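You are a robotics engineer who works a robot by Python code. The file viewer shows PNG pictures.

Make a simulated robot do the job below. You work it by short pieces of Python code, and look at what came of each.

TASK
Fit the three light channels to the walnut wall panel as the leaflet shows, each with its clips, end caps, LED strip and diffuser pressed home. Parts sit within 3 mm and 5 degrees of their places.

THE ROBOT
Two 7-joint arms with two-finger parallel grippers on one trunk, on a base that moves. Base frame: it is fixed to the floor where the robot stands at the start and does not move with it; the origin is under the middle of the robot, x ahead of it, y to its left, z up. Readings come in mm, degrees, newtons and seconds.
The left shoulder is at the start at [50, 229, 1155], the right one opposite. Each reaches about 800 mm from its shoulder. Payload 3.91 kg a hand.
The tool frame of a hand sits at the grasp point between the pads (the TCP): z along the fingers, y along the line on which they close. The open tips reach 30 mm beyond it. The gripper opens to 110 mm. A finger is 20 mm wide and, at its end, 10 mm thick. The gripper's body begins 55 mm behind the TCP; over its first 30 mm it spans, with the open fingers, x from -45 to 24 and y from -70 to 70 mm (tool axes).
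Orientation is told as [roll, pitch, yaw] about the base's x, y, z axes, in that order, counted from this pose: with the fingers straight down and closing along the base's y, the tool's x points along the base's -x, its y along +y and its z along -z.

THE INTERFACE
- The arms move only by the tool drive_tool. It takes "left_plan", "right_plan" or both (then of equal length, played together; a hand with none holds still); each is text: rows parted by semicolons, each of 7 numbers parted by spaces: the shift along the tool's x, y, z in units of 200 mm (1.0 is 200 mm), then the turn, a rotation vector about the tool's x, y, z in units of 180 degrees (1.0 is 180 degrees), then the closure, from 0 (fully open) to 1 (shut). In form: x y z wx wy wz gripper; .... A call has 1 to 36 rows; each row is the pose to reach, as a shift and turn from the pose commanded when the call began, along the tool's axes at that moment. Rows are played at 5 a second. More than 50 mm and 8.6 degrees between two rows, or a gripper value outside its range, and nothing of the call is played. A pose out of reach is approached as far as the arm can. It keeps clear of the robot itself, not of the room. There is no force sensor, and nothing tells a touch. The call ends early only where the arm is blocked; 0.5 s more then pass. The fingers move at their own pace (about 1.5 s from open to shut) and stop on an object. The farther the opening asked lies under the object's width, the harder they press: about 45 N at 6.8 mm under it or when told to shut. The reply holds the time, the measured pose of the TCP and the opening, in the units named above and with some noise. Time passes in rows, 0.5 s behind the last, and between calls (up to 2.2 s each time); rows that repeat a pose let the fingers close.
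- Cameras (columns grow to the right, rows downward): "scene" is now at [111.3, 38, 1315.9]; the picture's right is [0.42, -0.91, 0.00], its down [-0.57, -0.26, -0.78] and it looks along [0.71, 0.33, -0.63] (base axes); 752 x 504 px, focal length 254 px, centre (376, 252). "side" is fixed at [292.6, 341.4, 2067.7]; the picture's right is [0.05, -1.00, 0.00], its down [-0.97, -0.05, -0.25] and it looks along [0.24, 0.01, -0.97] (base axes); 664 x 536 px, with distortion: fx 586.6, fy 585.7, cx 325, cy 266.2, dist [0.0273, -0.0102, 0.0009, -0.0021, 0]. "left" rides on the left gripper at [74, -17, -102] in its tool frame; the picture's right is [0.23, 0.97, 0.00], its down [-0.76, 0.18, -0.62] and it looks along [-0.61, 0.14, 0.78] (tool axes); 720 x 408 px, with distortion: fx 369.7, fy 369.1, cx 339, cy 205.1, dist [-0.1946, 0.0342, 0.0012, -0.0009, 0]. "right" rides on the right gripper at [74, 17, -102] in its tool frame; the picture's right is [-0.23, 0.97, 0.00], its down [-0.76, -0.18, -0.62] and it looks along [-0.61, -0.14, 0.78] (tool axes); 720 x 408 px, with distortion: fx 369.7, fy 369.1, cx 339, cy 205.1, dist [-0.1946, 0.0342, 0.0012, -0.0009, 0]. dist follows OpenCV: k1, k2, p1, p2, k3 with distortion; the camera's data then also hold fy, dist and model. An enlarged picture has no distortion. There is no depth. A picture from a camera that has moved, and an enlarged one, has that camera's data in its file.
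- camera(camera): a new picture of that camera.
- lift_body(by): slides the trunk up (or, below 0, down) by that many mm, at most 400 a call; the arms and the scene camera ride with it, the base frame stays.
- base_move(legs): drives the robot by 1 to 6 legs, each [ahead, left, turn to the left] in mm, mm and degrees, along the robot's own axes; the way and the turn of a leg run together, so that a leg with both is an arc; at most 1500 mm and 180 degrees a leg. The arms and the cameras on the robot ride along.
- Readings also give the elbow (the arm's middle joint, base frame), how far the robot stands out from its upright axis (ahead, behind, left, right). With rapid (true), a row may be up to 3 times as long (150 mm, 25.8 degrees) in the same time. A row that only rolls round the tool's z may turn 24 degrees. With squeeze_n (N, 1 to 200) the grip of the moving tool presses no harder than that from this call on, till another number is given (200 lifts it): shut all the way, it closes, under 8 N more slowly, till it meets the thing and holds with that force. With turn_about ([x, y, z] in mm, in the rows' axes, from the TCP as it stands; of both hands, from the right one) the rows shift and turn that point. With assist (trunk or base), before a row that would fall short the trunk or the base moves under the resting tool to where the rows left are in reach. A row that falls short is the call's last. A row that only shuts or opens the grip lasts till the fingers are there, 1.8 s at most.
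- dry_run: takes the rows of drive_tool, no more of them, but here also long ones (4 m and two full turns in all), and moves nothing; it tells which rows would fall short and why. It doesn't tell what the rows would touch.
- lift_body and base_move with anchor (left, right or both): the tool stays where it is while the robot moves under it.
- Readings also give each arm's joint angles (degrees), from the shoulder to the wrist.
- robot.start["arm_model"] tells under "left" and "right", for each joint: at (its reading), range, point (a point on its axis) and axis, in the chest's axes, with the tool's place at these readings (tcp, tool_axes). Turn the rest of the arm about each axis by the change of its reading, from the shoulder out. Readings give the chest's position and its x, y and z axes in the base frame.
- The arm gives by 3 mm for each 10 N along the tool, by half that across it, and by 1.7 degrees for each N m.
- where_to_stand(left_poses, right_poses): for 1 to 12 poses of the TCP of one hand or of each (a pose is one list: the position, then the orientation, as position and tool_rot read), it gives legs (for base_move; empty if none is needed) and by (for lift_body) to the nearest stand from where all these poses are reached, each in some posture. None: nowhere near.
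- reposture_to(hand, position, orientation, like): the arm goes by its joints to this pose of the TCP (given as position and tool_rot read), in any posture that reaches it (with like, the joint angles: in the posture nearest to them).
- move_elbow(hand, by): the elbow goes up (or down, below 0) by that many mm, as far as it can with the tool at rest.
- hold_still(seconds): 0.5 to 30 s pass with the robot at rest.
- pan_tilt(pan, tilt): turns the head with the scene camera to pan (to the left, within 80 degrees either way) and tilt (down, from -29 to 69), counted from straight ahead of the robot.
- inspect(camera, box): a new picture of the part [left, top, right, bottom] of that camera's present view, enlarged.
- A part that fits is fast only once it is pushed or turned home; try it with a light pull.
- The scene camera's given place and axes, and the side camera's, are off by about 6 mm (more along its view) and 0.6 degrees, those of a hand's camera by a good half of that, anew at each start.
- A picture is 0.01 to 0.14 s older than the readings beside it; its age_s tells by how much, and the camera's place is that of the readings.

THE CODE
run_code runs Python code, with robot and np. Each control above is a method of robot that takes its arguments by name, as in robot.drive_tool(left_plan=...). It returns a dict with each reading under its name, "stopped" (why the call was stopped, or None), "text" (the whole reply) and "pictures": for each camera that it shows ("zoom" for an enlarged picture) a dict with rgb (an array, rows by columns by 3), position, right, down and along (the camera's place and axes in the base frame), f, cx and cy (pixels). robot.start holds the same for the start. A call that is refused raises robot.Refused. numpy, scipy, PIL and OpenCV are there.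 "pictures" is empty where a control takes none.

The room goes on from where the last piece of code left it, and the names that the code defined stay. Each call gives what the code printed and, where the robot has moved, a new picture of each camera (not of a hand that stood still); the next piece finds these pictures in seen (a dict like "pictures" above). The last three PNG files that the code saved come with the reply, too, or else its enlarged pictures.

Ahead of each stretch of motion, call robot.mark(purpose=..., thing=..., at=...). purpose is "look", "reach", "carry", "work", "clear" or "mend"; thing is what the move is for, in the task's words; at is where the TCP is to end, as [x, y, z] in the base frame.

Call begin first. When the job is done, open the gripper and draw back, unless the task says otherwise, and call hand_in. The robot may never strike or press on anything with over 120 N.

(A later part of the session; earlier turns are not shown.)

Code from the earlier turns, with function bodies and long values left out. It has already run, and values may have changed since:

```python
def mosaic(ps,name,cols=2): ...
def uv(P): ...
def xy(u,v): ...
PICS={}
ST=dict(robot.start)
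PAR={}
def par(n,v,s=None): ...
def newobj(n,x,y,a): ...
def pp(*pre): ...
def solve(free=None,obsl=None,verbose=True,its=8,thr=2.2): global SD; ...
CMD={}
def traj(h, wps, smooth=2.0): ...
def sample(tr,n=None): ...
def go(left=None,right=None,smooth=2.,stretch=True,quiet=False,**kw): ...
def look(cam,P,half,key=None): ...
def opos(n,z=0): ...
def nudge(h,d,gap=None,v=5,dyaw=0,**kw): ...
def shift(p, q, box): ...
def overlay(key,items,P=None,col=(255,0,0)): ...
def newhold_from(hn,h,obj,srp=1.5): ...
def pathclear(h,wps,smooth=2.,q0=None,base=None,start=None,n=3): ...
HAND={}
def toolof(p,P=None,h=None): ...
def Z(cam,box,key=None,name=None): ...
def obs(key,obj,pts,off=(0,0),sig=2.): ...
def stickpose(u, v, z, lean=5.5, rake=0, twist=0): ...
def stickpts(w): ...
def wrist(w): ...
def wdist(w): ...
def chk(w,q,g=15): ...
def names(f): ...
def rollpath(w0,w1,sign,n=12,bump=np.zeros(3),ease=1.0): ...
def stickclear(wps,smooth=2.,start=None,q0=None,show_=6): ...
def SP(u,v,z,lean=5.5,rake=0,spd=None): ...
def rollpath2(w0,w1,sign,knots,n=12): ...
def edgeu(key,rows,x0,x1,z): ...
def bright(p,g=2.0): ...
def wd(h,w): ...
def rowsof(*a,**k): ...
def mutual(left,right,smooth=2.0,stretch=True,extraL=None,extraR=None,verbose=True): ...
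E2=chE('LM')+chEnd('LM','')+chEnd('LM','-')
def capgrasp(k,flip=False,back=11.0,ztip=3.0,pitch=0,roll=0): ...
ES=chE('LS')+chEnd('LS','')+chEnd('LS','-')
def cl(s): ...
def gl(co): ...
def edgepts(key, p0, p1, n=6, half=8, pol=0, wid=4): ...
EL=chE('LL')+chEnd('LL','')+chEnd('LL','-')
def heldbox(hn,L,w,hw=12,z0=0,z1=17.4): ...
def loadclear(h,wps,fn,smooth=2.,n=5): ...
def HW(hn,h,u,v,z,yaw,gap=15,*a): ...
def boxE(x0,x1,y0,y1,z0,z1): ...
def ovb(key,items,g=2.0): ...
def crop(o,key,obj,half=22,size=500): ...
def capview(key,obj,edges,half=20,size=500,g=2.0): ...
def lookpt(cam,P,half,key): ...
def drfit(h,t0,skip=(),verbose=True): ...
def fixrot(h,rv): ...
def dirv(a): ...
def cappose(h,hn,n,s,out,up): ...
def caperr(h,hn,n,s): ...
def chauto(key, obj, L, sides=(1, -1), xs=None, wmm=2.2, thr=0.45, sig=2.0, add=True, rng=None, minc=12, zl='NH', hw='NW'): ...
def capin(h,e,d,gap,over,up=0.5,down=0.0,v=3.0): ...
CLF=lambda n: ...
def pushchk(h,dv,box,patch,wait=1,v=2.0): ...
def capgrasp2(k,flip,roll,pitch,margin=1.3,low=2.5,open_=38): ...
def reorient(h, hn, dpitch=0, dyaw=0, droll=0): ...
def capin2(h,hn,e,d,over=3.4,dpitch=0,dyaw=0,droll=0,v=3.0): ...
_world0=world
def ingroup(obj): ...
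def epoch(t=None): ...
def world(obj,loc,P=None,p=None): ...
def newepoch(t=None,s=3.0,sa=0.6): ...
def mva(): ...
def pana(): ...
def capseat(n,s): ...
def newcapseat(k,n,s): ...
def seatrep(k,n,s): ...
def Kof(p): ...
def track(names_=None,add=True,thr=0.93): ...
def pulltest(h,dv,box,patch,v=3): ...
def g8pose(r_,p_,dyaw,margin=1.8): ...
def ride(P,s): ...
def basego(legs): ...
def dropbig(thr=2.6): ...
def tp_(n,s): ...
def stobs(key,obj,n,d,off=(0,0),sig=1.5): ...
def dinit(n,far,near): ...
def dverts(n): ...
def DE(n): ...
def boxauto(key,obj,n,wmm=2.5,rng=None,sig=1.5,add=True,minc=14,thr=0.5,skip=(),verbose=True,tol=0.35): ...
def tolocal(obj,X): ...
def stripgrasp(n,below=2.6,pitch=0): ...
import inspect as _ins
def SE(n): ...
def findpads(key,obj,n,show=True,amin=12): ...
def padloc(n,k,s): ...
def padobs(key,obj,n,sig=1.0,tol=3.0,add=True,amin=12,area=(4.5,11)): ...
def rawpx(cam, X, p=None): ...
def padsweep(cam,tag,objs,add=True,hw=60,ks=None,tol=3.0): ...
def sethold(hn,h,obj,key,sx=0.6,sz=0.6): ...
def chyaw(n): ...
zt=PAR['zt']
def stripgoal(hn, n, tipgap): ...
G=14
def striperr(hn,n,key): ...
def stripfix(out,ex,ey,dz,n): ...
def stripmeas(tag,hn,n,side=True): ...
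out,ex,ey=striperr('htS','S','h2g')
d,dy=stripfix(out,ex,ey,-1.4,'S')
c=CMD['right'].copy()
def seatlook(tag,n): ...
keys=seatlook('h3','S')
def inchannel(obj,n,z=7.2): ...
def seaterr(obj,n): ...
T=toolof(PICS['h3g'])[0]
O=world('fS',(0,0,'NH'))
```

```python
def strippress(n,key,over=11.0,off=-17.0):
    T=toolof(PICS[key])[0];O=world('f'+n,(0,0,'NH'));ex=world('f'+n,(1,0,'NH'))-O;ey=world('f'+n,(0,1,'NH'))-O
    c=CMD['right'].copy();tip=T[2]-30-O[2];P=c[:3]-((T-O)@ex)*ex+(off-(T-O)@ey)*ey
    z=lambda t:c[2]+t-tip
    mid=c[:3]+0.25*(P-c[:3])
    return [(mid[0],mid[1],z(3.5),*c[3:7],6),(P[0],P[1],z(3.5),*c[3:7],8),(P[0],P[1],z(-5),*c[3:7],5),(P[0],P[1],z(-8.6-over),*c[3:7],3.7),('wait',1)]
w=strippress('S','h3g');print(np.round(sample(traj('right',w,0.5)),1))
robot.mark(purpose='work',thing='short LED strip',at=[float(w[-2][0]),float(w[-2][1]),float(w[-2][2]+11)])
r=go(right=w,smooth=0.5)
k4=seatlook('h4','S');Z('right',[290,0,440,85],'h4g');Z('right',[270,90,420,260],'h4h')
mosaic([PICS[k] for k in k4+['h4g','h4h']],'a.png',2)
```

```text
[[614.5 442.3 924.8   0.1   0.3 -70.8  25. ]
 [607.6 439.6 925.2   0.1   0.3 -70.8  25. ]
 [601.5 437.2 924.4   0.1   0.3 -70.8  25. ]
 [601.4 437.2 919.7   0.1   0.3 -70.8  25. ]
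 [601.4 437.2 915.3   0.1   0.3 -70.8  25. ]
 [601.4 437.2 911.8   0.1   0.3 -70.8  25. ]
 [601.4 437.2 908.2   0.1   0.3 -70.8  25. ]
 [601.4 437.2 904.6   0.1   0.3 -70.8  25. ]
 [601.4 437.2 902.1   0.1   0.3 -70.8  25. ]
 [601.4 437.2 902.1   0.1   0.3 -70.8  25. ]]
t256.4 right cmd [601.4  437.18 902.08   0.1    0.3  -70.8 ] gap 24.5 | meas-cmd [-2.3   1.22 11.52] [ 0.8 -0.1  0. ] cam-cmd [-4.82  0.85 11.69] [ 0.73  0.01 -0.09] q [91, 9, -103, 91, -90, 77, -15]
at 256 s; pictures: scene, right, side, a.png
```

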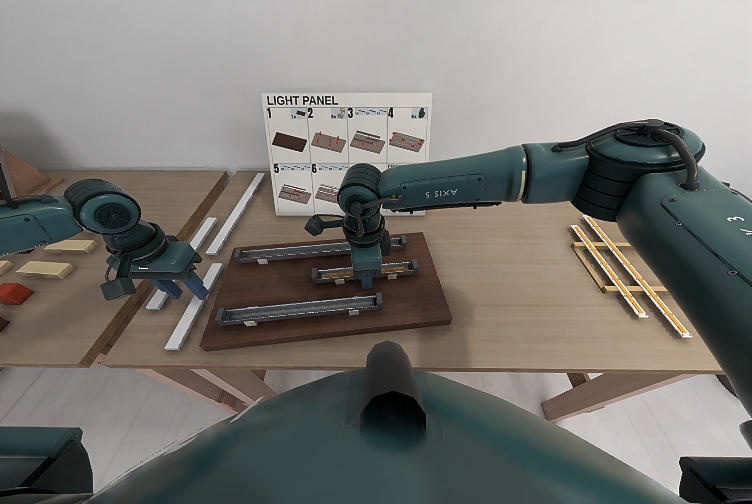

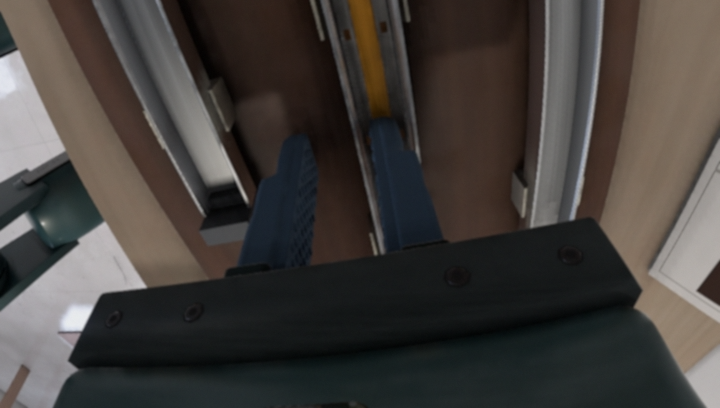

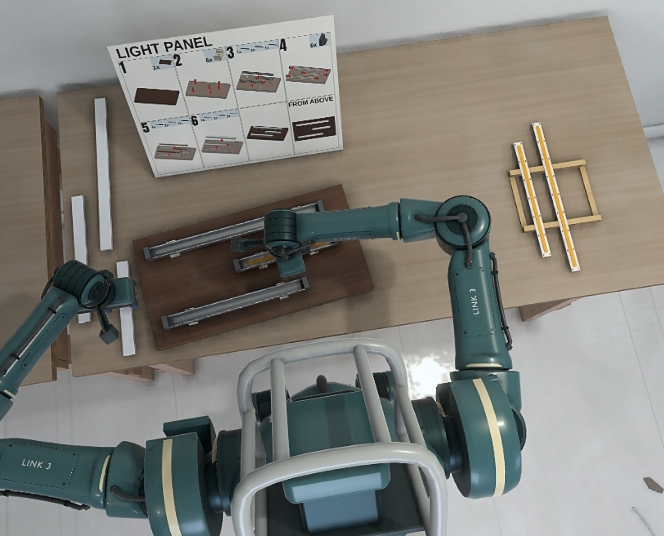

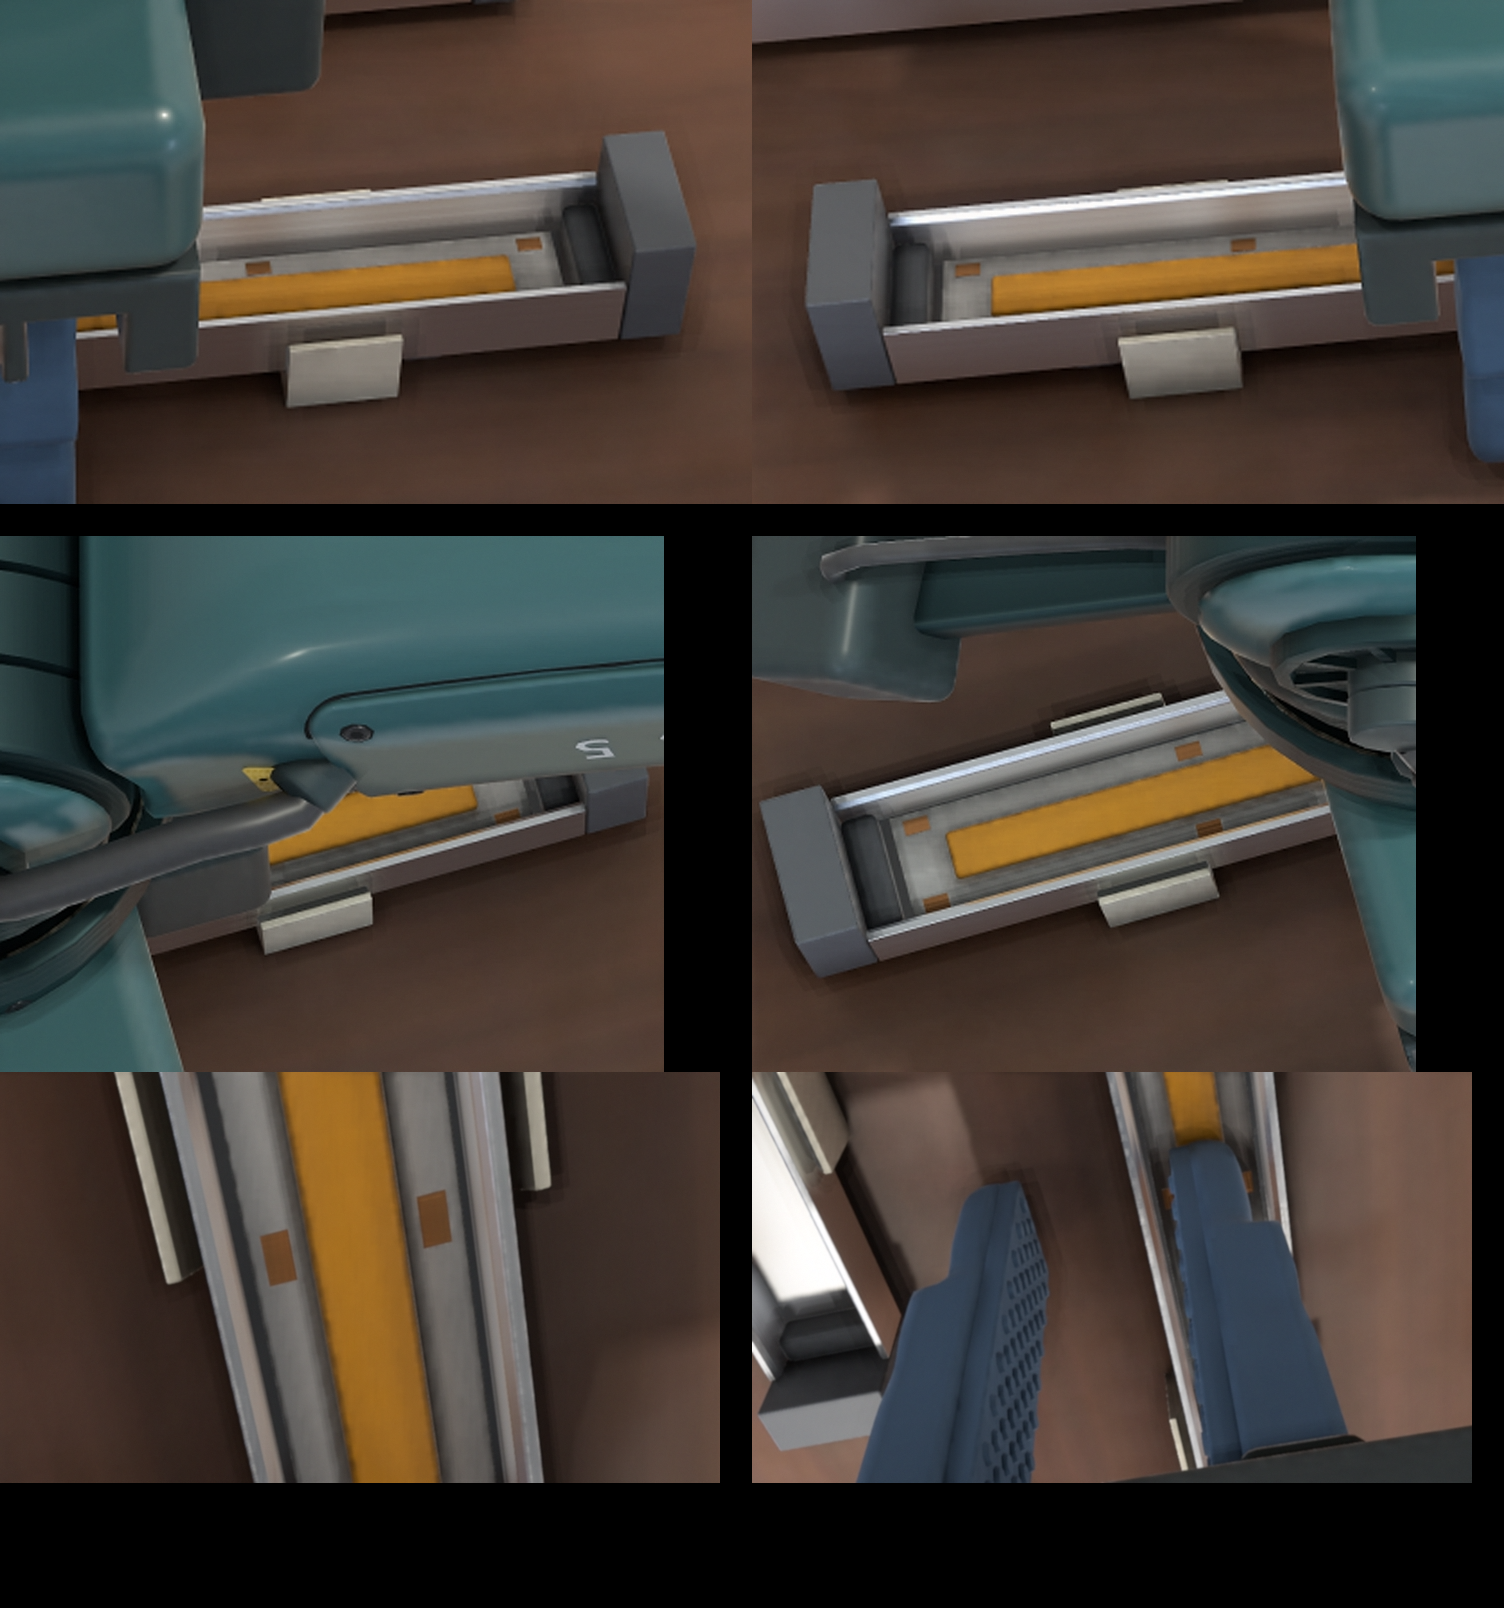

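```python
c=CMD['right'].copy();gM=stripgrasp('M',below=2.8);print(gM)
def tostrip(g,mid):
    c=CMD['right'].copy()
    return [(c[0],c[1],c[2]+24,*c[3:6],25,12),(c[0],c[1]-4,c[2]+58,*c[3:6],28,30),(*xy(*mid),zt+125,0,0,-122,34),(g[0],g[1]+6,g[2]+42,*g[3:6],34),(g[0],g[1],g[2]+14,*g[3:6],33,14),(*g,27,8)]
w=tostrip(gM,(190,40));pathclear('right',w);print(np.round(sample(traj('right',w,2.0)),0))
```

```text
[ 774.2   -76.97  892.01    0.      0.   -167.93]
rows 22 ikerr 0.0 q [ 76.  66. -87.  68. -92.  80.   2.] [((97.4, 21), ('body', 'table')), ((132.8, 21), ('cam', 'table')), ((136.4, 21), ('flange', 'table'))]
[[ 601.  437.  905.    0.    0.  -71.   25.]
 [ 601.  437.  913.    0.    0.  -71.   25.]
 [ 601.  436.  928.    0.    0.  -71.   26.]
 [ 603.  429.  948.    0.    0.  -72.   27.]
 [ 610.  405.  961.    0.    0.  -77.   29.]
 [ 622.  368.  964.    0.    0.  -84.   30.]
 [ 633.  330.  966.    0.    0.  -92.   30.]
 [ 645.  292.  968.    0.    0. -100.   31.]
 [ 657.  253.  971.    0.    0. -108.   32.]
 [ 669.  215.  973.    0.    0. -116.   33.]
 [ 682.  176.  972.    0.    0. -124.   34.]
 [ 697.  135.  967.    0.    0. -131.   34.]
 [ 712.   94.  960.    0.    0. -138.   34.]
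 [ 728.   53.  954.    0.    0. -146.   34.]
 [ 743.   12.  947.    0.    0. -153.   34.]
 [ 758.  -29.  941.    0.    0. -160.   34.]
 [ 770.  -60.  932.    0.    0. -166.   34.]
 [ 774.  -74.  921.    0.    0. -168.   34.]
 [ 774.  -76.  909.    0.    0. -168.   32.]
 [ 774.  -77.  900.    0.    0. -168.   30.]
 [ 774.  -77.  894.    0.    0. -168.   28.]
 [ 774.  -77.  892.    0.    0. -168.   27.]]
at 256 s; pictures: none, as the robot has not moved
```

```python
robot.mark(purpose='reach',thing='middle-length LED strip',at=[float(x) for x in gM[:3]])
r=go(right=w)
k5=seatlook('h5','S')
ks=padsweep('right','g3',[('tM','M'),('tL','L')])
for a_,b_,bx in (('h3scener','h5scener',(490,222,560,262)),('h3scener','h5scener',(600,130,700,330)),('h3scenel','h5scenel',(190,250,260,290)),('h3scenel','h5scenel',(50,180,130,380))): print(a_,shift(PICS[a_],PICS[b_],bx))
mosaic([PICS[k] for k in k5],'a.png',2)
```

```text
t261.6 right cmd [ 774.2   -76.97  892.01    0.      0.   -167.93] gap 27.1 | meas-cmd [-0.6   2.07 -0.11] [-0.1   0.2   0.13] cam-cmd [-2.02  1.52 -0.81] [-0.08  0.25  0.02] q [91, 66, -108, 70, -83, 74, 2]
g3tM-1 tM k-1- (0.68 1.27); k-1+ (0.71 1.26)
g3tM0 tM k0- (0.61 1.21); k0+ (0.64 1.24)
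g3tM1 tM k1- (0.51 1.25); k1+ (0.51 1.24)
g3tL-1 tL k-1- (0.45 1.38); k-1+ (0.47 1.37)
g3tL0 tL k0- (0.47 1.30); k0+ (0.47 1.32)
h3scener [-0.69  5.72  0.94]
h3scener [0.02 0.85 0.96]
h3scenel [0.3  5.71 0.92]
h3scenel [ 0.13 -0.98  0.96]
at 262 s; pictures: scene, right, side, a.png
```

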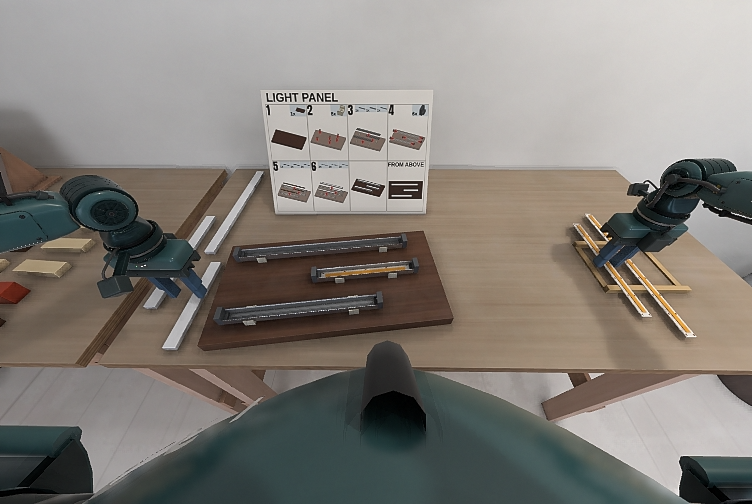

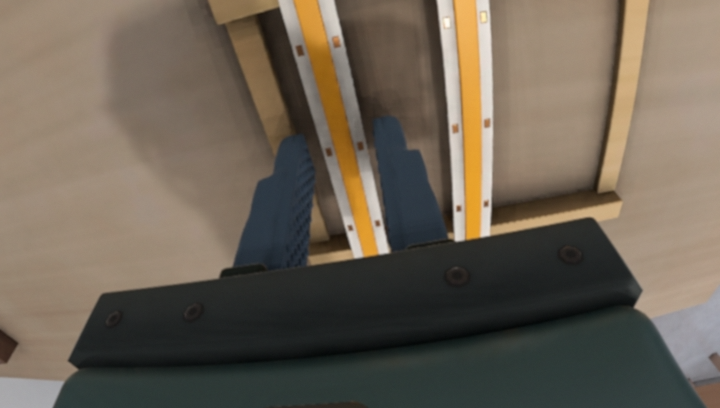

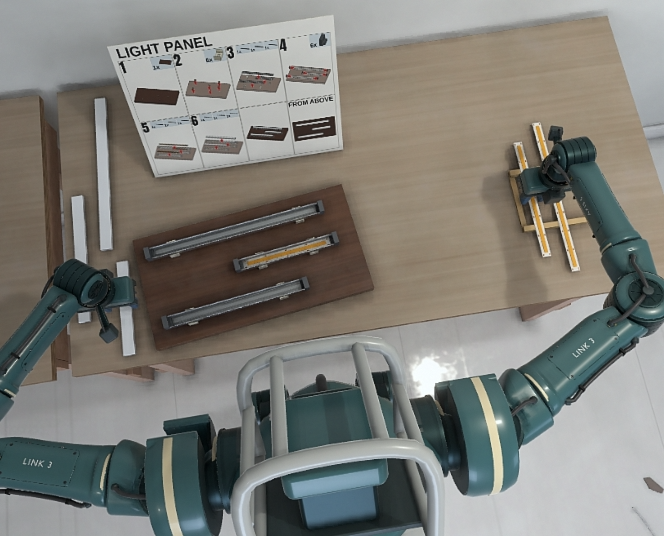

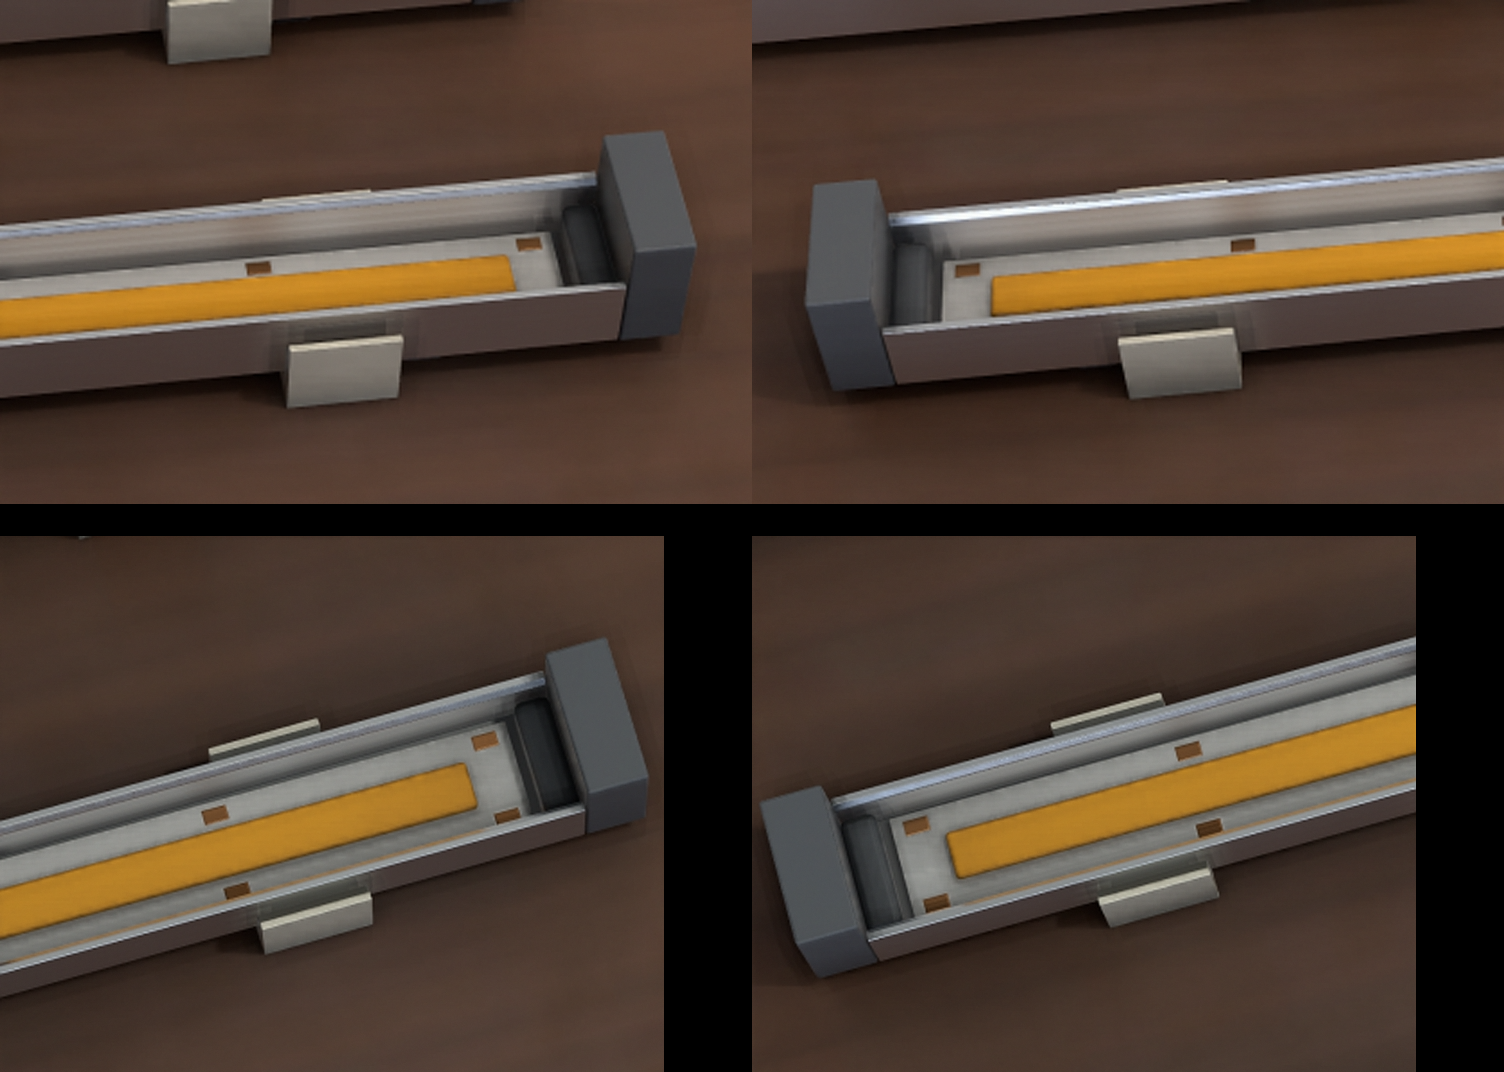

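```python
solve(verbose=False);pp('tM','tL');T=toolof(PICS[ks[0]])[0];O=world('tM',(0,0,0));print(T-CMD['right'][:3],'tips below top',O[2]-(T[2]-30),'offset',(T-O)[:2]@np.array([dirv(12)[:2],dirv(102)[:2]]).T)
print(uv(world('fM',(0,0,0))),uv(world('fL',(0,0,0))))
```

```text
tM.x=774.23(0.37); tM.y=-76.84(0.35); tM.a=12.09(0.05); tM.z=15.13(0.53); tL.x=785.10(0.38); tL.y=-127.69(0.37); tL.a=12.08(0.05); tL.z=15.17(0.53)
[-0.76  0.83  0.13] tips below top 2.6289443417563234 offset [-0.64  0.85]
[ 93.18 420.36] [246.36 404.54]
at 262 s; pictures: none, as the robot has not moved
```

```python
CMD['right'][:3]+=(T-CMD['right'][:3]);gM=stripgrasp('M',below=2.85)
newhold_from('htM','right','tM',srp=1.0);HAND['htM']='right';par('htM.x',0,1.0);par('htM.z',-27.15,0.6);par('htM.p',-0.1,0.5);par('htM.r',0,0.7);par('htM.a',179.9,0.5);par('htM.y',0,0.4)
hv=stripgoal('htM','M',7);c=np.r_[gM,G]
def carrypath(hn,c,hv,mids):
    return [(c[0],c[1],c[2]+22,*c[3:6],G,11)]+[HW(hn,'right',u,v,zt+z,y,G) for u,v,z,y in mids]+[(hv[0],hv[1],hv[2]+30,*hv[3:6],G),(*hv,G,10)]
wpsM=carrypath('htM',c,hv,[(218,-190,75,20),(140,150,95,72)])
old=CMD['right'].copy();CMD['right']=c
rows=loadclear('right',wpsM,lambda w:heldbox('htM',133,w,9,-1.5,1.5))
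CMD['right']=old
print(np.round(rows,0))
```

```text
rows 22 ikerr 0.0 q [  92.  -11. -100.   84.  -87.   80.   -3.] [((100.1, 0), ('body', 'table')), ((135.6, 0), ('cam', 'table')), ((139.1, 0), ('flange', 'table')), ((163.2, 8), ('load', 'board')), ((190.0, 9), ('load', 'strut'))]
[[ 774.  -77.  895.    0.    0. -168.   14.]
 [ 774.  -77.  903.    0.    0. -168.   14.]
 [ 770.  -69.  918.    0.    0. -166.   14.]
 [ 758.  -44.  939.    0.    0. -162.   14.]
 [ 741.   -7.  953.    0.    0. -155.   14.]
 [ 722.   35.  956.    0.    0. -149.   14.]
 [ 702.   76.  959.    0.    0. -142.   14.]
 [ 683.  117.  961.    0.    0. -135.   14.]
 [ 664.  159.  964.    0.    0. -128.   14.]
 [ 645.  200.  967.    0.    0. -121.   14.]
 [ 625.  242.  969.   -0.    0. -115.   14.]
 [ 607.  283.  971.   -0.    0. -108.   14.]
 [ 589.  326.  970.   -0.    0. -102.   14.]
 [ 572.  368.  968.   -0.    0.  -95.   14.]
 [ 555.  411.  966.   -0.    0.  -89.   14.]
 [ 538.  453.  964.   -0.    0.  -83.   14.]
 [ 521.  495.  962.   -0.    0.  -77.   14.]
 [ 509.  526.  957.   -0.    0.  -72.   14.]
 [ 505.  537.  949.   -0.    0.  -71.   14.]
 [ 505.  537.  940.   -0.    0.  -71.   14.]
 [ 505.  537.  932.   -0.    0.  -71.   14.]
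 [ 505.  537.  930.   -0.    0.  -71.   14.]]
(left, right, smooth=2.0, stretch=True, extraL=None, extraR=None, verbose=True)
at 262 s; pictures: none, as the robot has not moved
```

```python
m_=mutual(None,wpsM,extraR=lambda w:heldbox('htM',133,w,9,-1.5,1.5))
assert m_>40
r=go(right=[(*gM,G),('wait',1)],smooth=0.5)
assert 16<ST['right_finger_gap']<19
robot.mark(purpose='carry',thing='middle-length LED strip',at=[float(x) for x in hv[:3]])
r=go(right=wpsM)
def stripmeas(tag,hn,n,others):
    ks=padsweep('right',tag,[(hn,n)]);L=PAR['L'+n];keys=[]
    for cam,hf in (('scene',40),('side',42)):
        for s,t_ in ((1,'r'),(-1,'l')):
            k=f'{tag}{cam}{t_}';look(cam,world('f'+n,(s*(L-38),0,'NH')),hf,k);keys.append(k);padobs(k,hn,n,sig=1.2,area=(6.3,11))
            chauto(k,'f'+n,'L'+n,sides=(-1,),wmm=1.2,xs=s*np.arange(max(25,L-75),L-3,6.))
    Z('right',[250,0,400,85],tag+'g');keys.append(tag+'g')
    for j,(bx,m) in enumerate(others):
        Z('right',bx,f'{tag}o{j}');keys.append(f'{tag}o{j}');chauto(f'{tag}o{j}','f'+m,'L'+m,wmm=1.8)
    return keys
keys=stripmeas('m1','htM','M',[])
itA=[('htM',SE('M')),('fS',ES),('fM',E2),('fL',EL)]
mosaic([overlay(k,itA) for k in keys],'a.png',2)
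```

```text
mutual [458 458 458 458 458 458 458 458 458 443 385 330 277 227 180 135  92  65
  63  68  68  68]
t262.3 right cmd [ 774.23  -76.84  891.92    0.      0.   -167.91] gap 17.0 | meas-cmd [ 0.47  0.64 -0.22] [-0.1   0.2   0.11] cam-cmd [-1.43  0.25 -1.54] [-0.05  0.25 -0.08] q [91, 66, -108, 69, -83, 74, 2]
t267.0 right cmd [504.57 537.09 929.64  -0.     0.1  -70.67] gap 17.0 | meas-cmd [-0.77  0.51 -1.34] [ 0.2  -0.2  -0.03] cam-cmd [-2.89 -0.14 -3.83] [ 0.34 -0.26 -0.26] q [92, -11, -101, 84, -88, 79, -3]
m1htM-1 htM k-1+ (0.02 0.00)
m1htM0 htM k0- (0.11 0.13); k0+ (0.15 0.06)
m1htM1 htM k1- (0.09 0.05); k1+ (0.11 0.02)
m1scener htM k-3- (-0.76 0.10); k-2- (-0.84 0.09); k-3+ (-0.72 0.11); k-2+ (-0.83 0.06)
m1scener fM -1 n 10 / 12 dev mm [0.02 0.03 0.03 0.12]
m1scenel htM k2- (-1.15 0.20); k3- (-1.19 0.23); k2+ (-1.17 0.23); k3+ (-1.18 0.29)
m1scenel fM -1 n 12 / 12 dev mm [ 0.13 -0.05  0.03  0.11]
m1sider htM k-3- (-1.05 -0.05); k-2- (-1.06 -0.03); k-3+ (-1.05 -0.03); k-2+ (-1.10 -0.02)
m1sider fM -1 n 12 / 12 dev mm [-0.08 -0.16 -0.08  0.  ]
m1sidel htM k2- (-1.15 0.19); k3- (-1.14 0.21); k2+ (-1.19 0.21); k3+ (-1.19 0.24)
m1sidel fM -1 n 12 / 12 dev mm [-0.16 -0.24 -0.16 -0.16]
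at 267 s; pictures: scene, right, side, a.png
```

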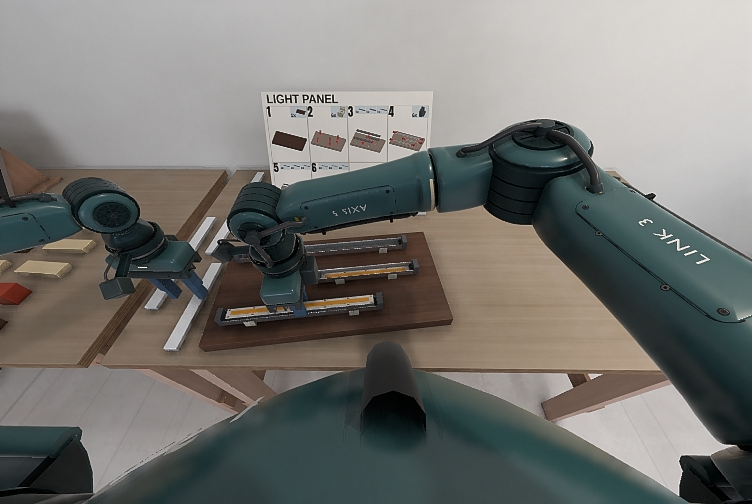

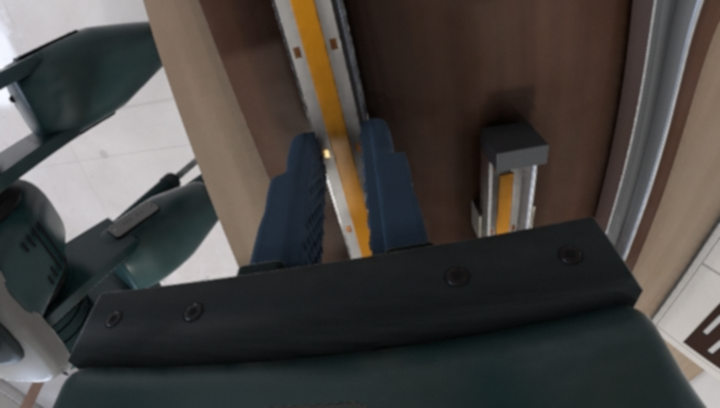

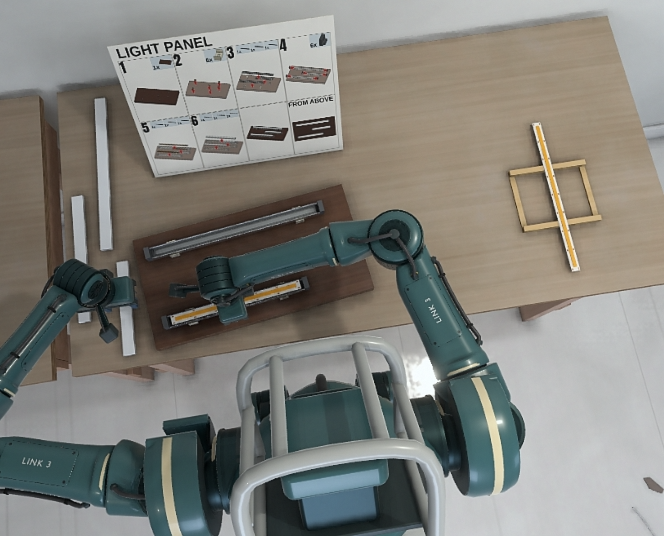

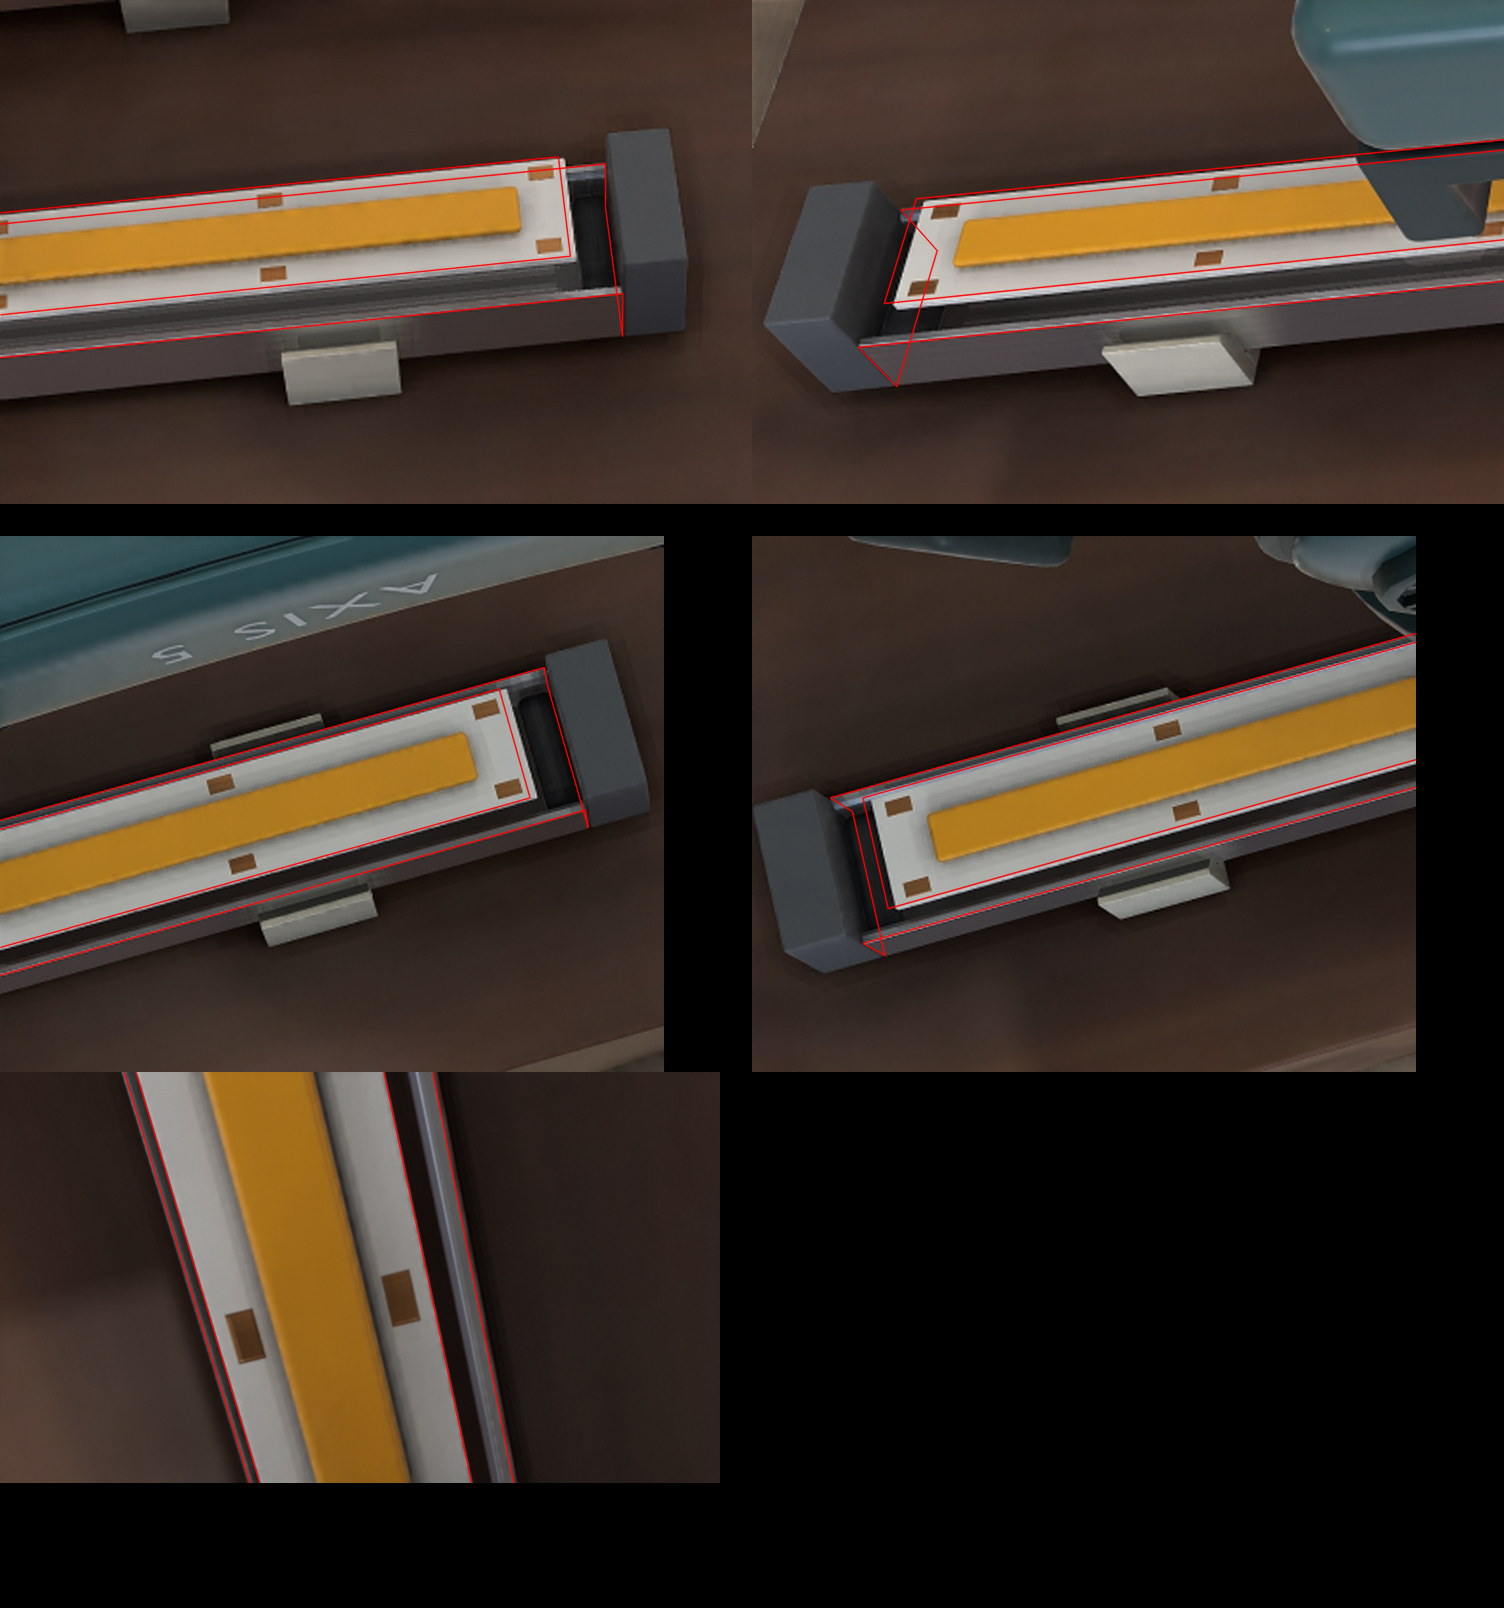

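```python
chauto('m1g','fM','LM',sides=(1,),wmm=1.2)
obs('m1scener','fM',[(('LM','-NW','NH'),(622,294))],(0,0),1.5);obs('m1scenel','fM',[(('-LM','-NW','NH'),(860-752,346))],(0,0),1.5)
solve(verbose=False);out,ex,ey=striperr('htM','M','m1g');pp('htM');print(toolof(PICS['m1g'])[0]-CMD['right'][:3])
```

```text
m1g fM 1 n 5 / 5 dev mm [-0.31 -0.28 -0.27 -0.29]
left end/centre/right end: axial [0.36 0.36 0.36] lateral [-0.74 -0.71 -0.68] top above wall [7.93 8.51 9.09] tips above wall 5.75
htM.x=-0.08(0.19); htM.y=-0.05(0.11); htM.z=-27.24(0.30); htM.a=179.91(0.07); htM.r=0.14(0.44); htM.p=-0.17(0.14)
[-0.56 -0.58 -1.26]
at 267 s; pictures: none, as the robot has not moved
```

```python
d,dy=stripfix(out,ex,ey,-5.2,'M');print(d,dy)
r=nudge('right',d,v=3,dyaw=dy)
keys=stripmeas('m2','htM','M',[]);chauto('m2g','fM','LM',sides=(1,),wmm=1.3)
solve(verbose=False);out,ex,ey=striperr('htM','M','m2g')
mosaic([PICS[k] for k in keys],'a.png',2)
```

```text
[ 0.55  0.58 -5.2 ] -0.012586550224133398
t267.9 right cmd [505.13 537.66 924.44  -0.     0.1  -70.68] gap 17.0 | meas-cmd [ 0.77 -0.46 -0.74] [ 0.2  -0.3  -0.02] cam-cmd [-1.31  0.39 -2.5 ] [ 0.31 -0.12 -0.2 ] q [91, -11, -101, 83, -88, 79, -3]
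m2htM-1 htM k-1+ (-0.11 -0.02)
m2htM0 htM k0- (-0.05 0.10); k0+ (-0.02 0.07)
m2htM1 htM k1- (-0.05 0.03); k1+ (-0.05 0.01)
m2scener htM k-3- (0.59 0.01); k-2- (0.65 -0.01); k-3+ (0.66 0.08); k-2+ (0.66 -0.01)
m2scener fM -1 n 12 / 12 dev mm [0.02 0.03 0.03 0.04]
m2scenel htM k2- (0.91 -0.24); k3- (1.03 -0.32); k2+ (0.88 -0.21); k3+ (1.00 -0.25)
m2scenel fM -1 n 12 / 12 dev mm [0.04 0.03 0.03 0.03]
m2sider htM k-3- (0.35 0.14); k-2- (0.42 0.15); k-3+ (0.34 0.18); k-2+ (0.35 0.13)
m2sider fM -1 n 12 / 12 dev mm [-0.08 -0.16 -0.08 -0.08]
m2sidel htM k2- (0.65 0.04); k3- (0.65 0.02); k2+ (0.61 0.04); k3+ (0.66 0.01)
m2sidel fM -1 n 12 / 12 dev mm [-0.08 -0.08 -0.   -0.  ]
m2g fM 1 n 5 / 5 dev mm [-0.71 -0.73 -0.7  -0.73]
left end/centre/right end: axial [-0.03 -0.03 -0.04] lateral [0.79 0.74 0.68] top above wall [4.34 4.98 5.62] tips above wall 2.18
at 268 s; pictures: scene, right, side, a.png
```

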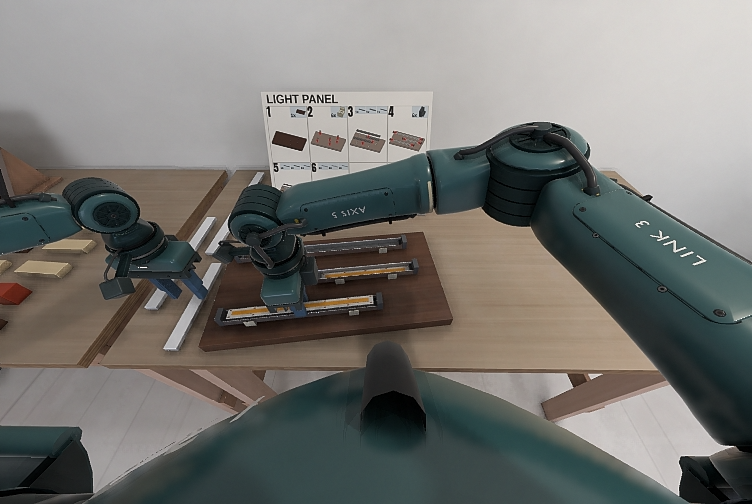

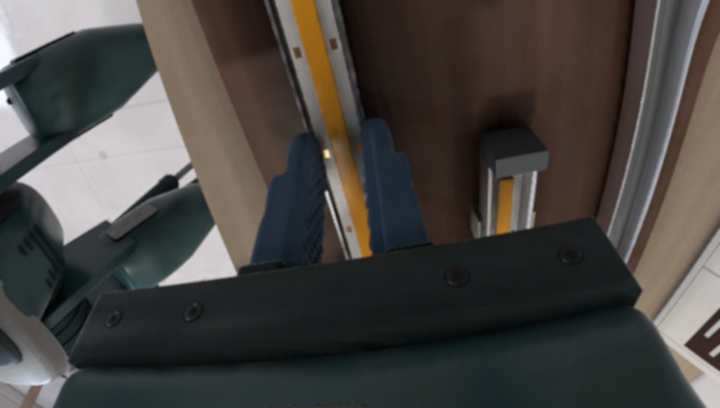

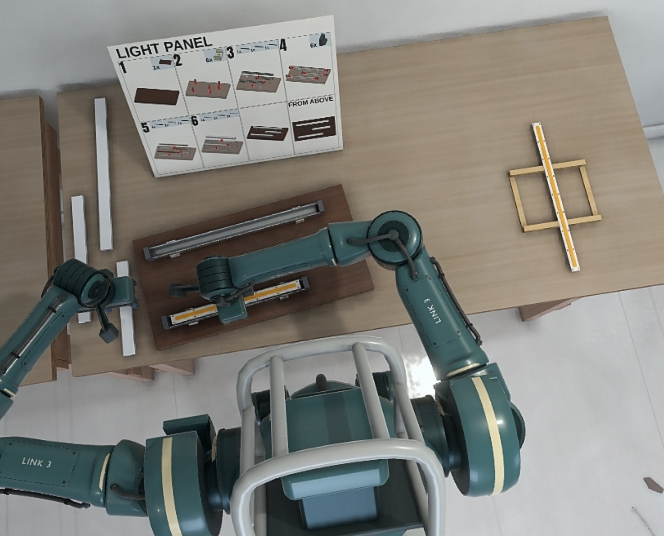

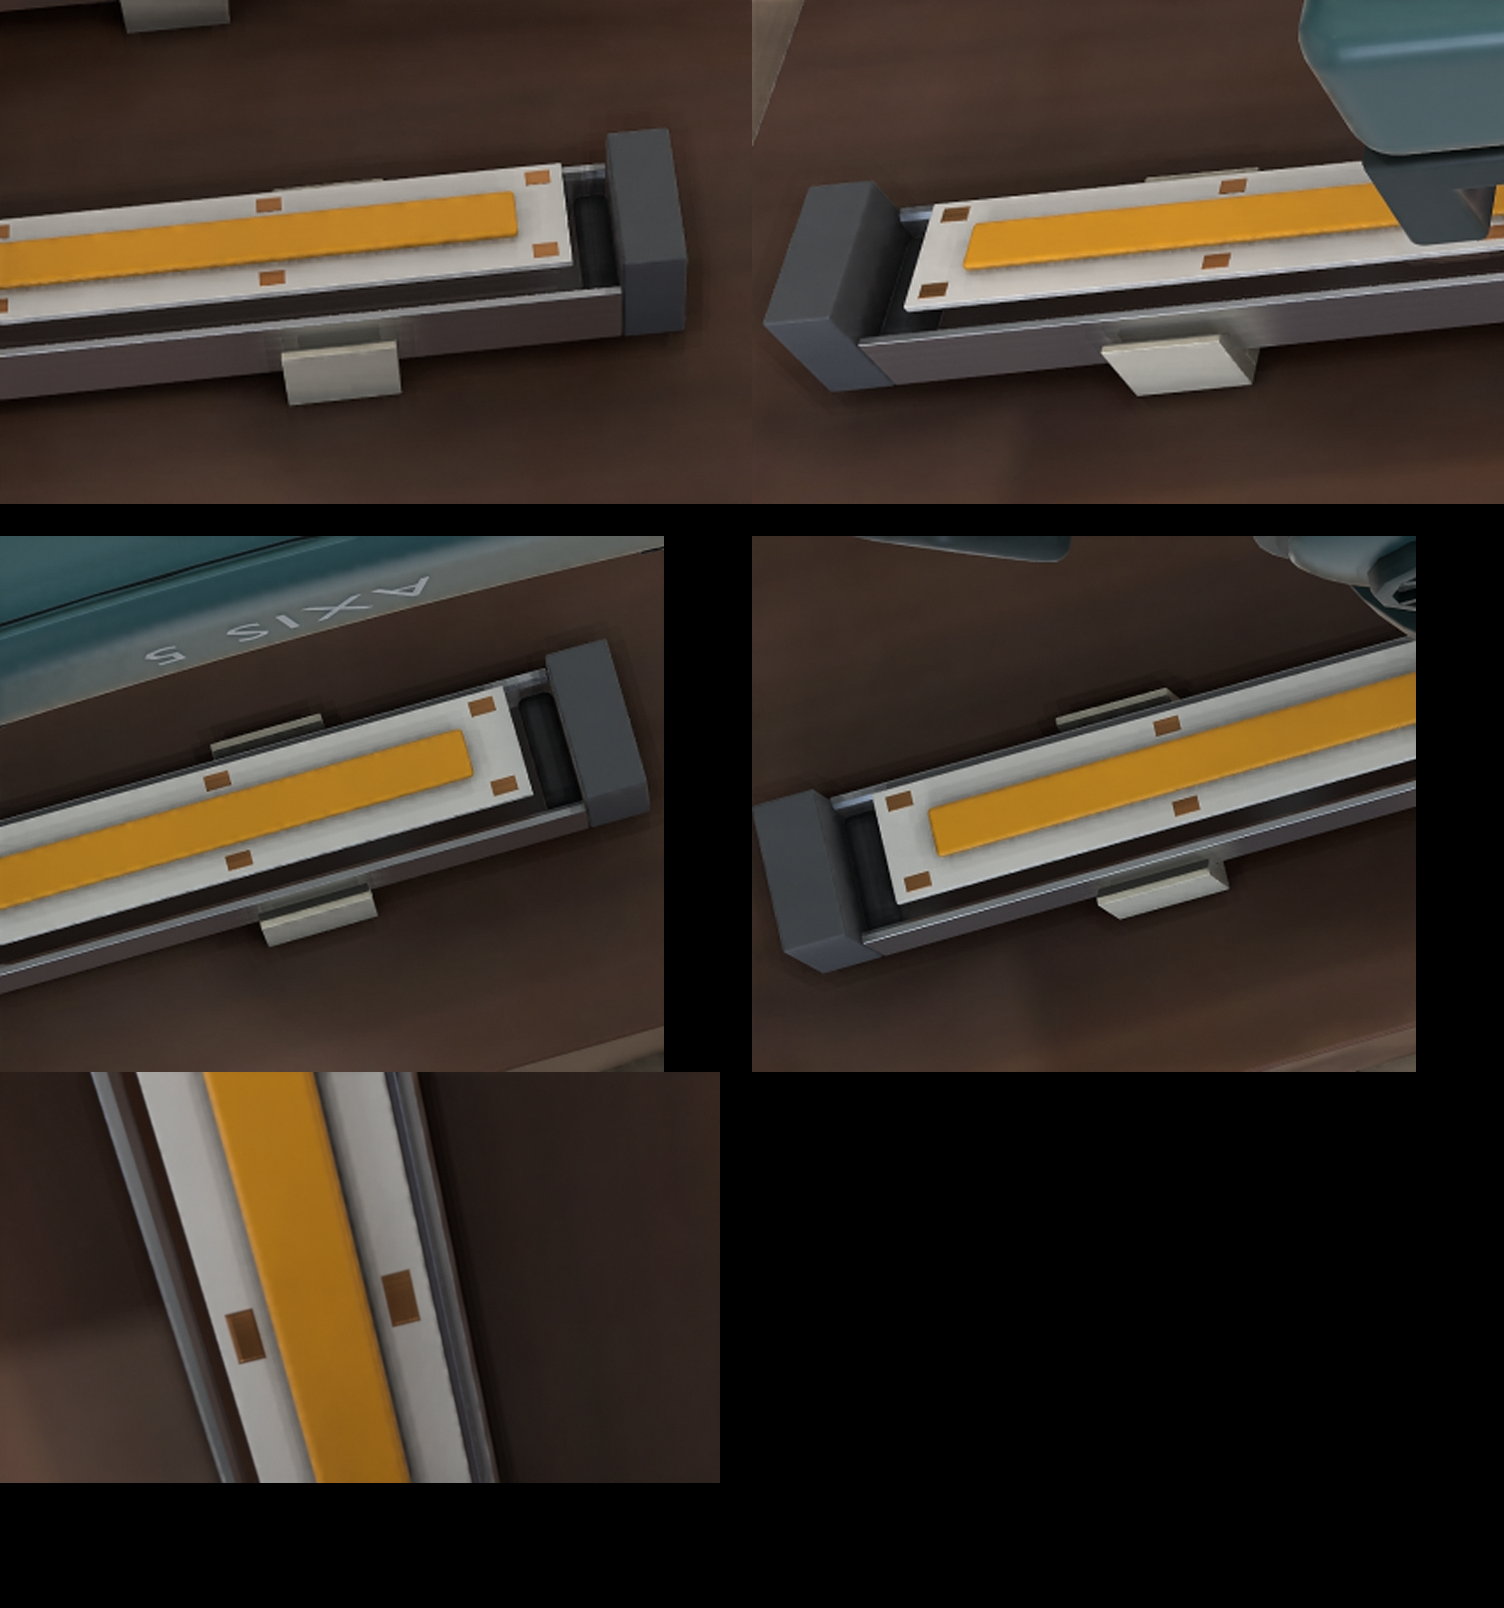

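```python
d,dy=stripfix(out,ex,ey,-2.0,'M');c=CMD['right'].copy();c[:3]+=d;c[5]+=dy*0.9
r=go(right=[(*c,3),('wait',1),(*c[:6],25)],smooth=0.5)
def dropmeas(tag,obj,n):
    keys=seatlook(tag,n);inchannel(obj,n,8.7);L=PAR['L'+n]
    for k in keys:
        o=padobs(k,obj,n,add=False,area=(6.3,11))
        if o: obs(k,obj,o,(0,0),1.2)
        chauto(k,'f'+n,'L'+n,sides=(-1,),wmm=1.2,xs=(1 if k[-1]=='r' else -1)*np.arange(L-75,L-3,6.))
    padsweep('right',tag,[(obj,n)],ks=[-1,0,1]);Z('right',[250,0,400,85],tag+'g');chauto(tag+'g','f'+n,'L'+n,wmm=1.5)
    solve(verbose=False);seaterr(obj,n);T=toolof(PICS[tag+'g'])[0];O=world('f'+n,(0,0,'NH'));print('tool',(T-O)@ex,(T-O)@ey,T[2]-30-O[2],T-CMD['right'][:3])
    mosaic([PICS[k] for k in keys+[tag+'g']],'a.png',2);return keys
keys=dropmeas('m3','fsM','M')
```

```text
t268.8 right cmd [504.44 537.39 922.44  -0.     0.1  -70.66] gap 24.7 | meas-cmd [1.36 0.21 1.16] [-0.1   0.1  -0.14] cam-cmd [-1.36  0.42  0.85] [ 0.02 -0.1  -0.31] q [91, -11, -101, 83, -88, 79, -3]
m3scener fsM k3+ (-0.10 -0.18); k2+ (-0.06 -0.02)
m3scener fM -1 n 12 / 12 dev mm [0.11 0.03 0.12 0.13]
m3scenel fsM k-2+ (-0.12 0.65); k-3+ (-0.10 0.80)
m3scenel fM -1 n 12 / 12 dev mm [ 0.04 -0.05 -0.06  0.03]
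m3sider fsM k3+ (0.22 -0.25); k2+ (0.15 -0.09); k3- (0.19 -0.28); k2- (0.15 -0.10)
m3sider fM -1 n 12 / 12 dev mm [-0.08 -0.16 -0.08 -0.08]
m3sidel fsM k-2+ (0.02 0.57); k-3+ (-0.00 0.74); k-2- (-0.03 0.49); k-3- (-0.05 0.68)
m3sidel fM -1 n 12 / 12 dev mm [-0.16 -0.16 -0.08 -0.08]
m3fsM-1 fsM k-1+ (0.41 0.53); k-1- (0.35 0.55)
m3fsM0 fsM k0+ (0.28 0.37)
m3fsM1 fsM k1+ (0.13 0.21); k1- (0.09 0.21)
m3g fM 1 n 5 / 5 dev mm [-0.75 -0.73 -0.72 -0.7 ]
m3g fM -1 n 5 / 5 dev mm [0.12 0.13 0.13 0.13]
fsM axial 0.03 lateral [ 0.58  0.08 -0.43] top z over channel origin 8.72
tool -0.4495121745413799 0.9143344925936071 1.2656550911984823 [0.94 0.5  1.41]
at 269 s; pictures: scene, right, side, a.png
```

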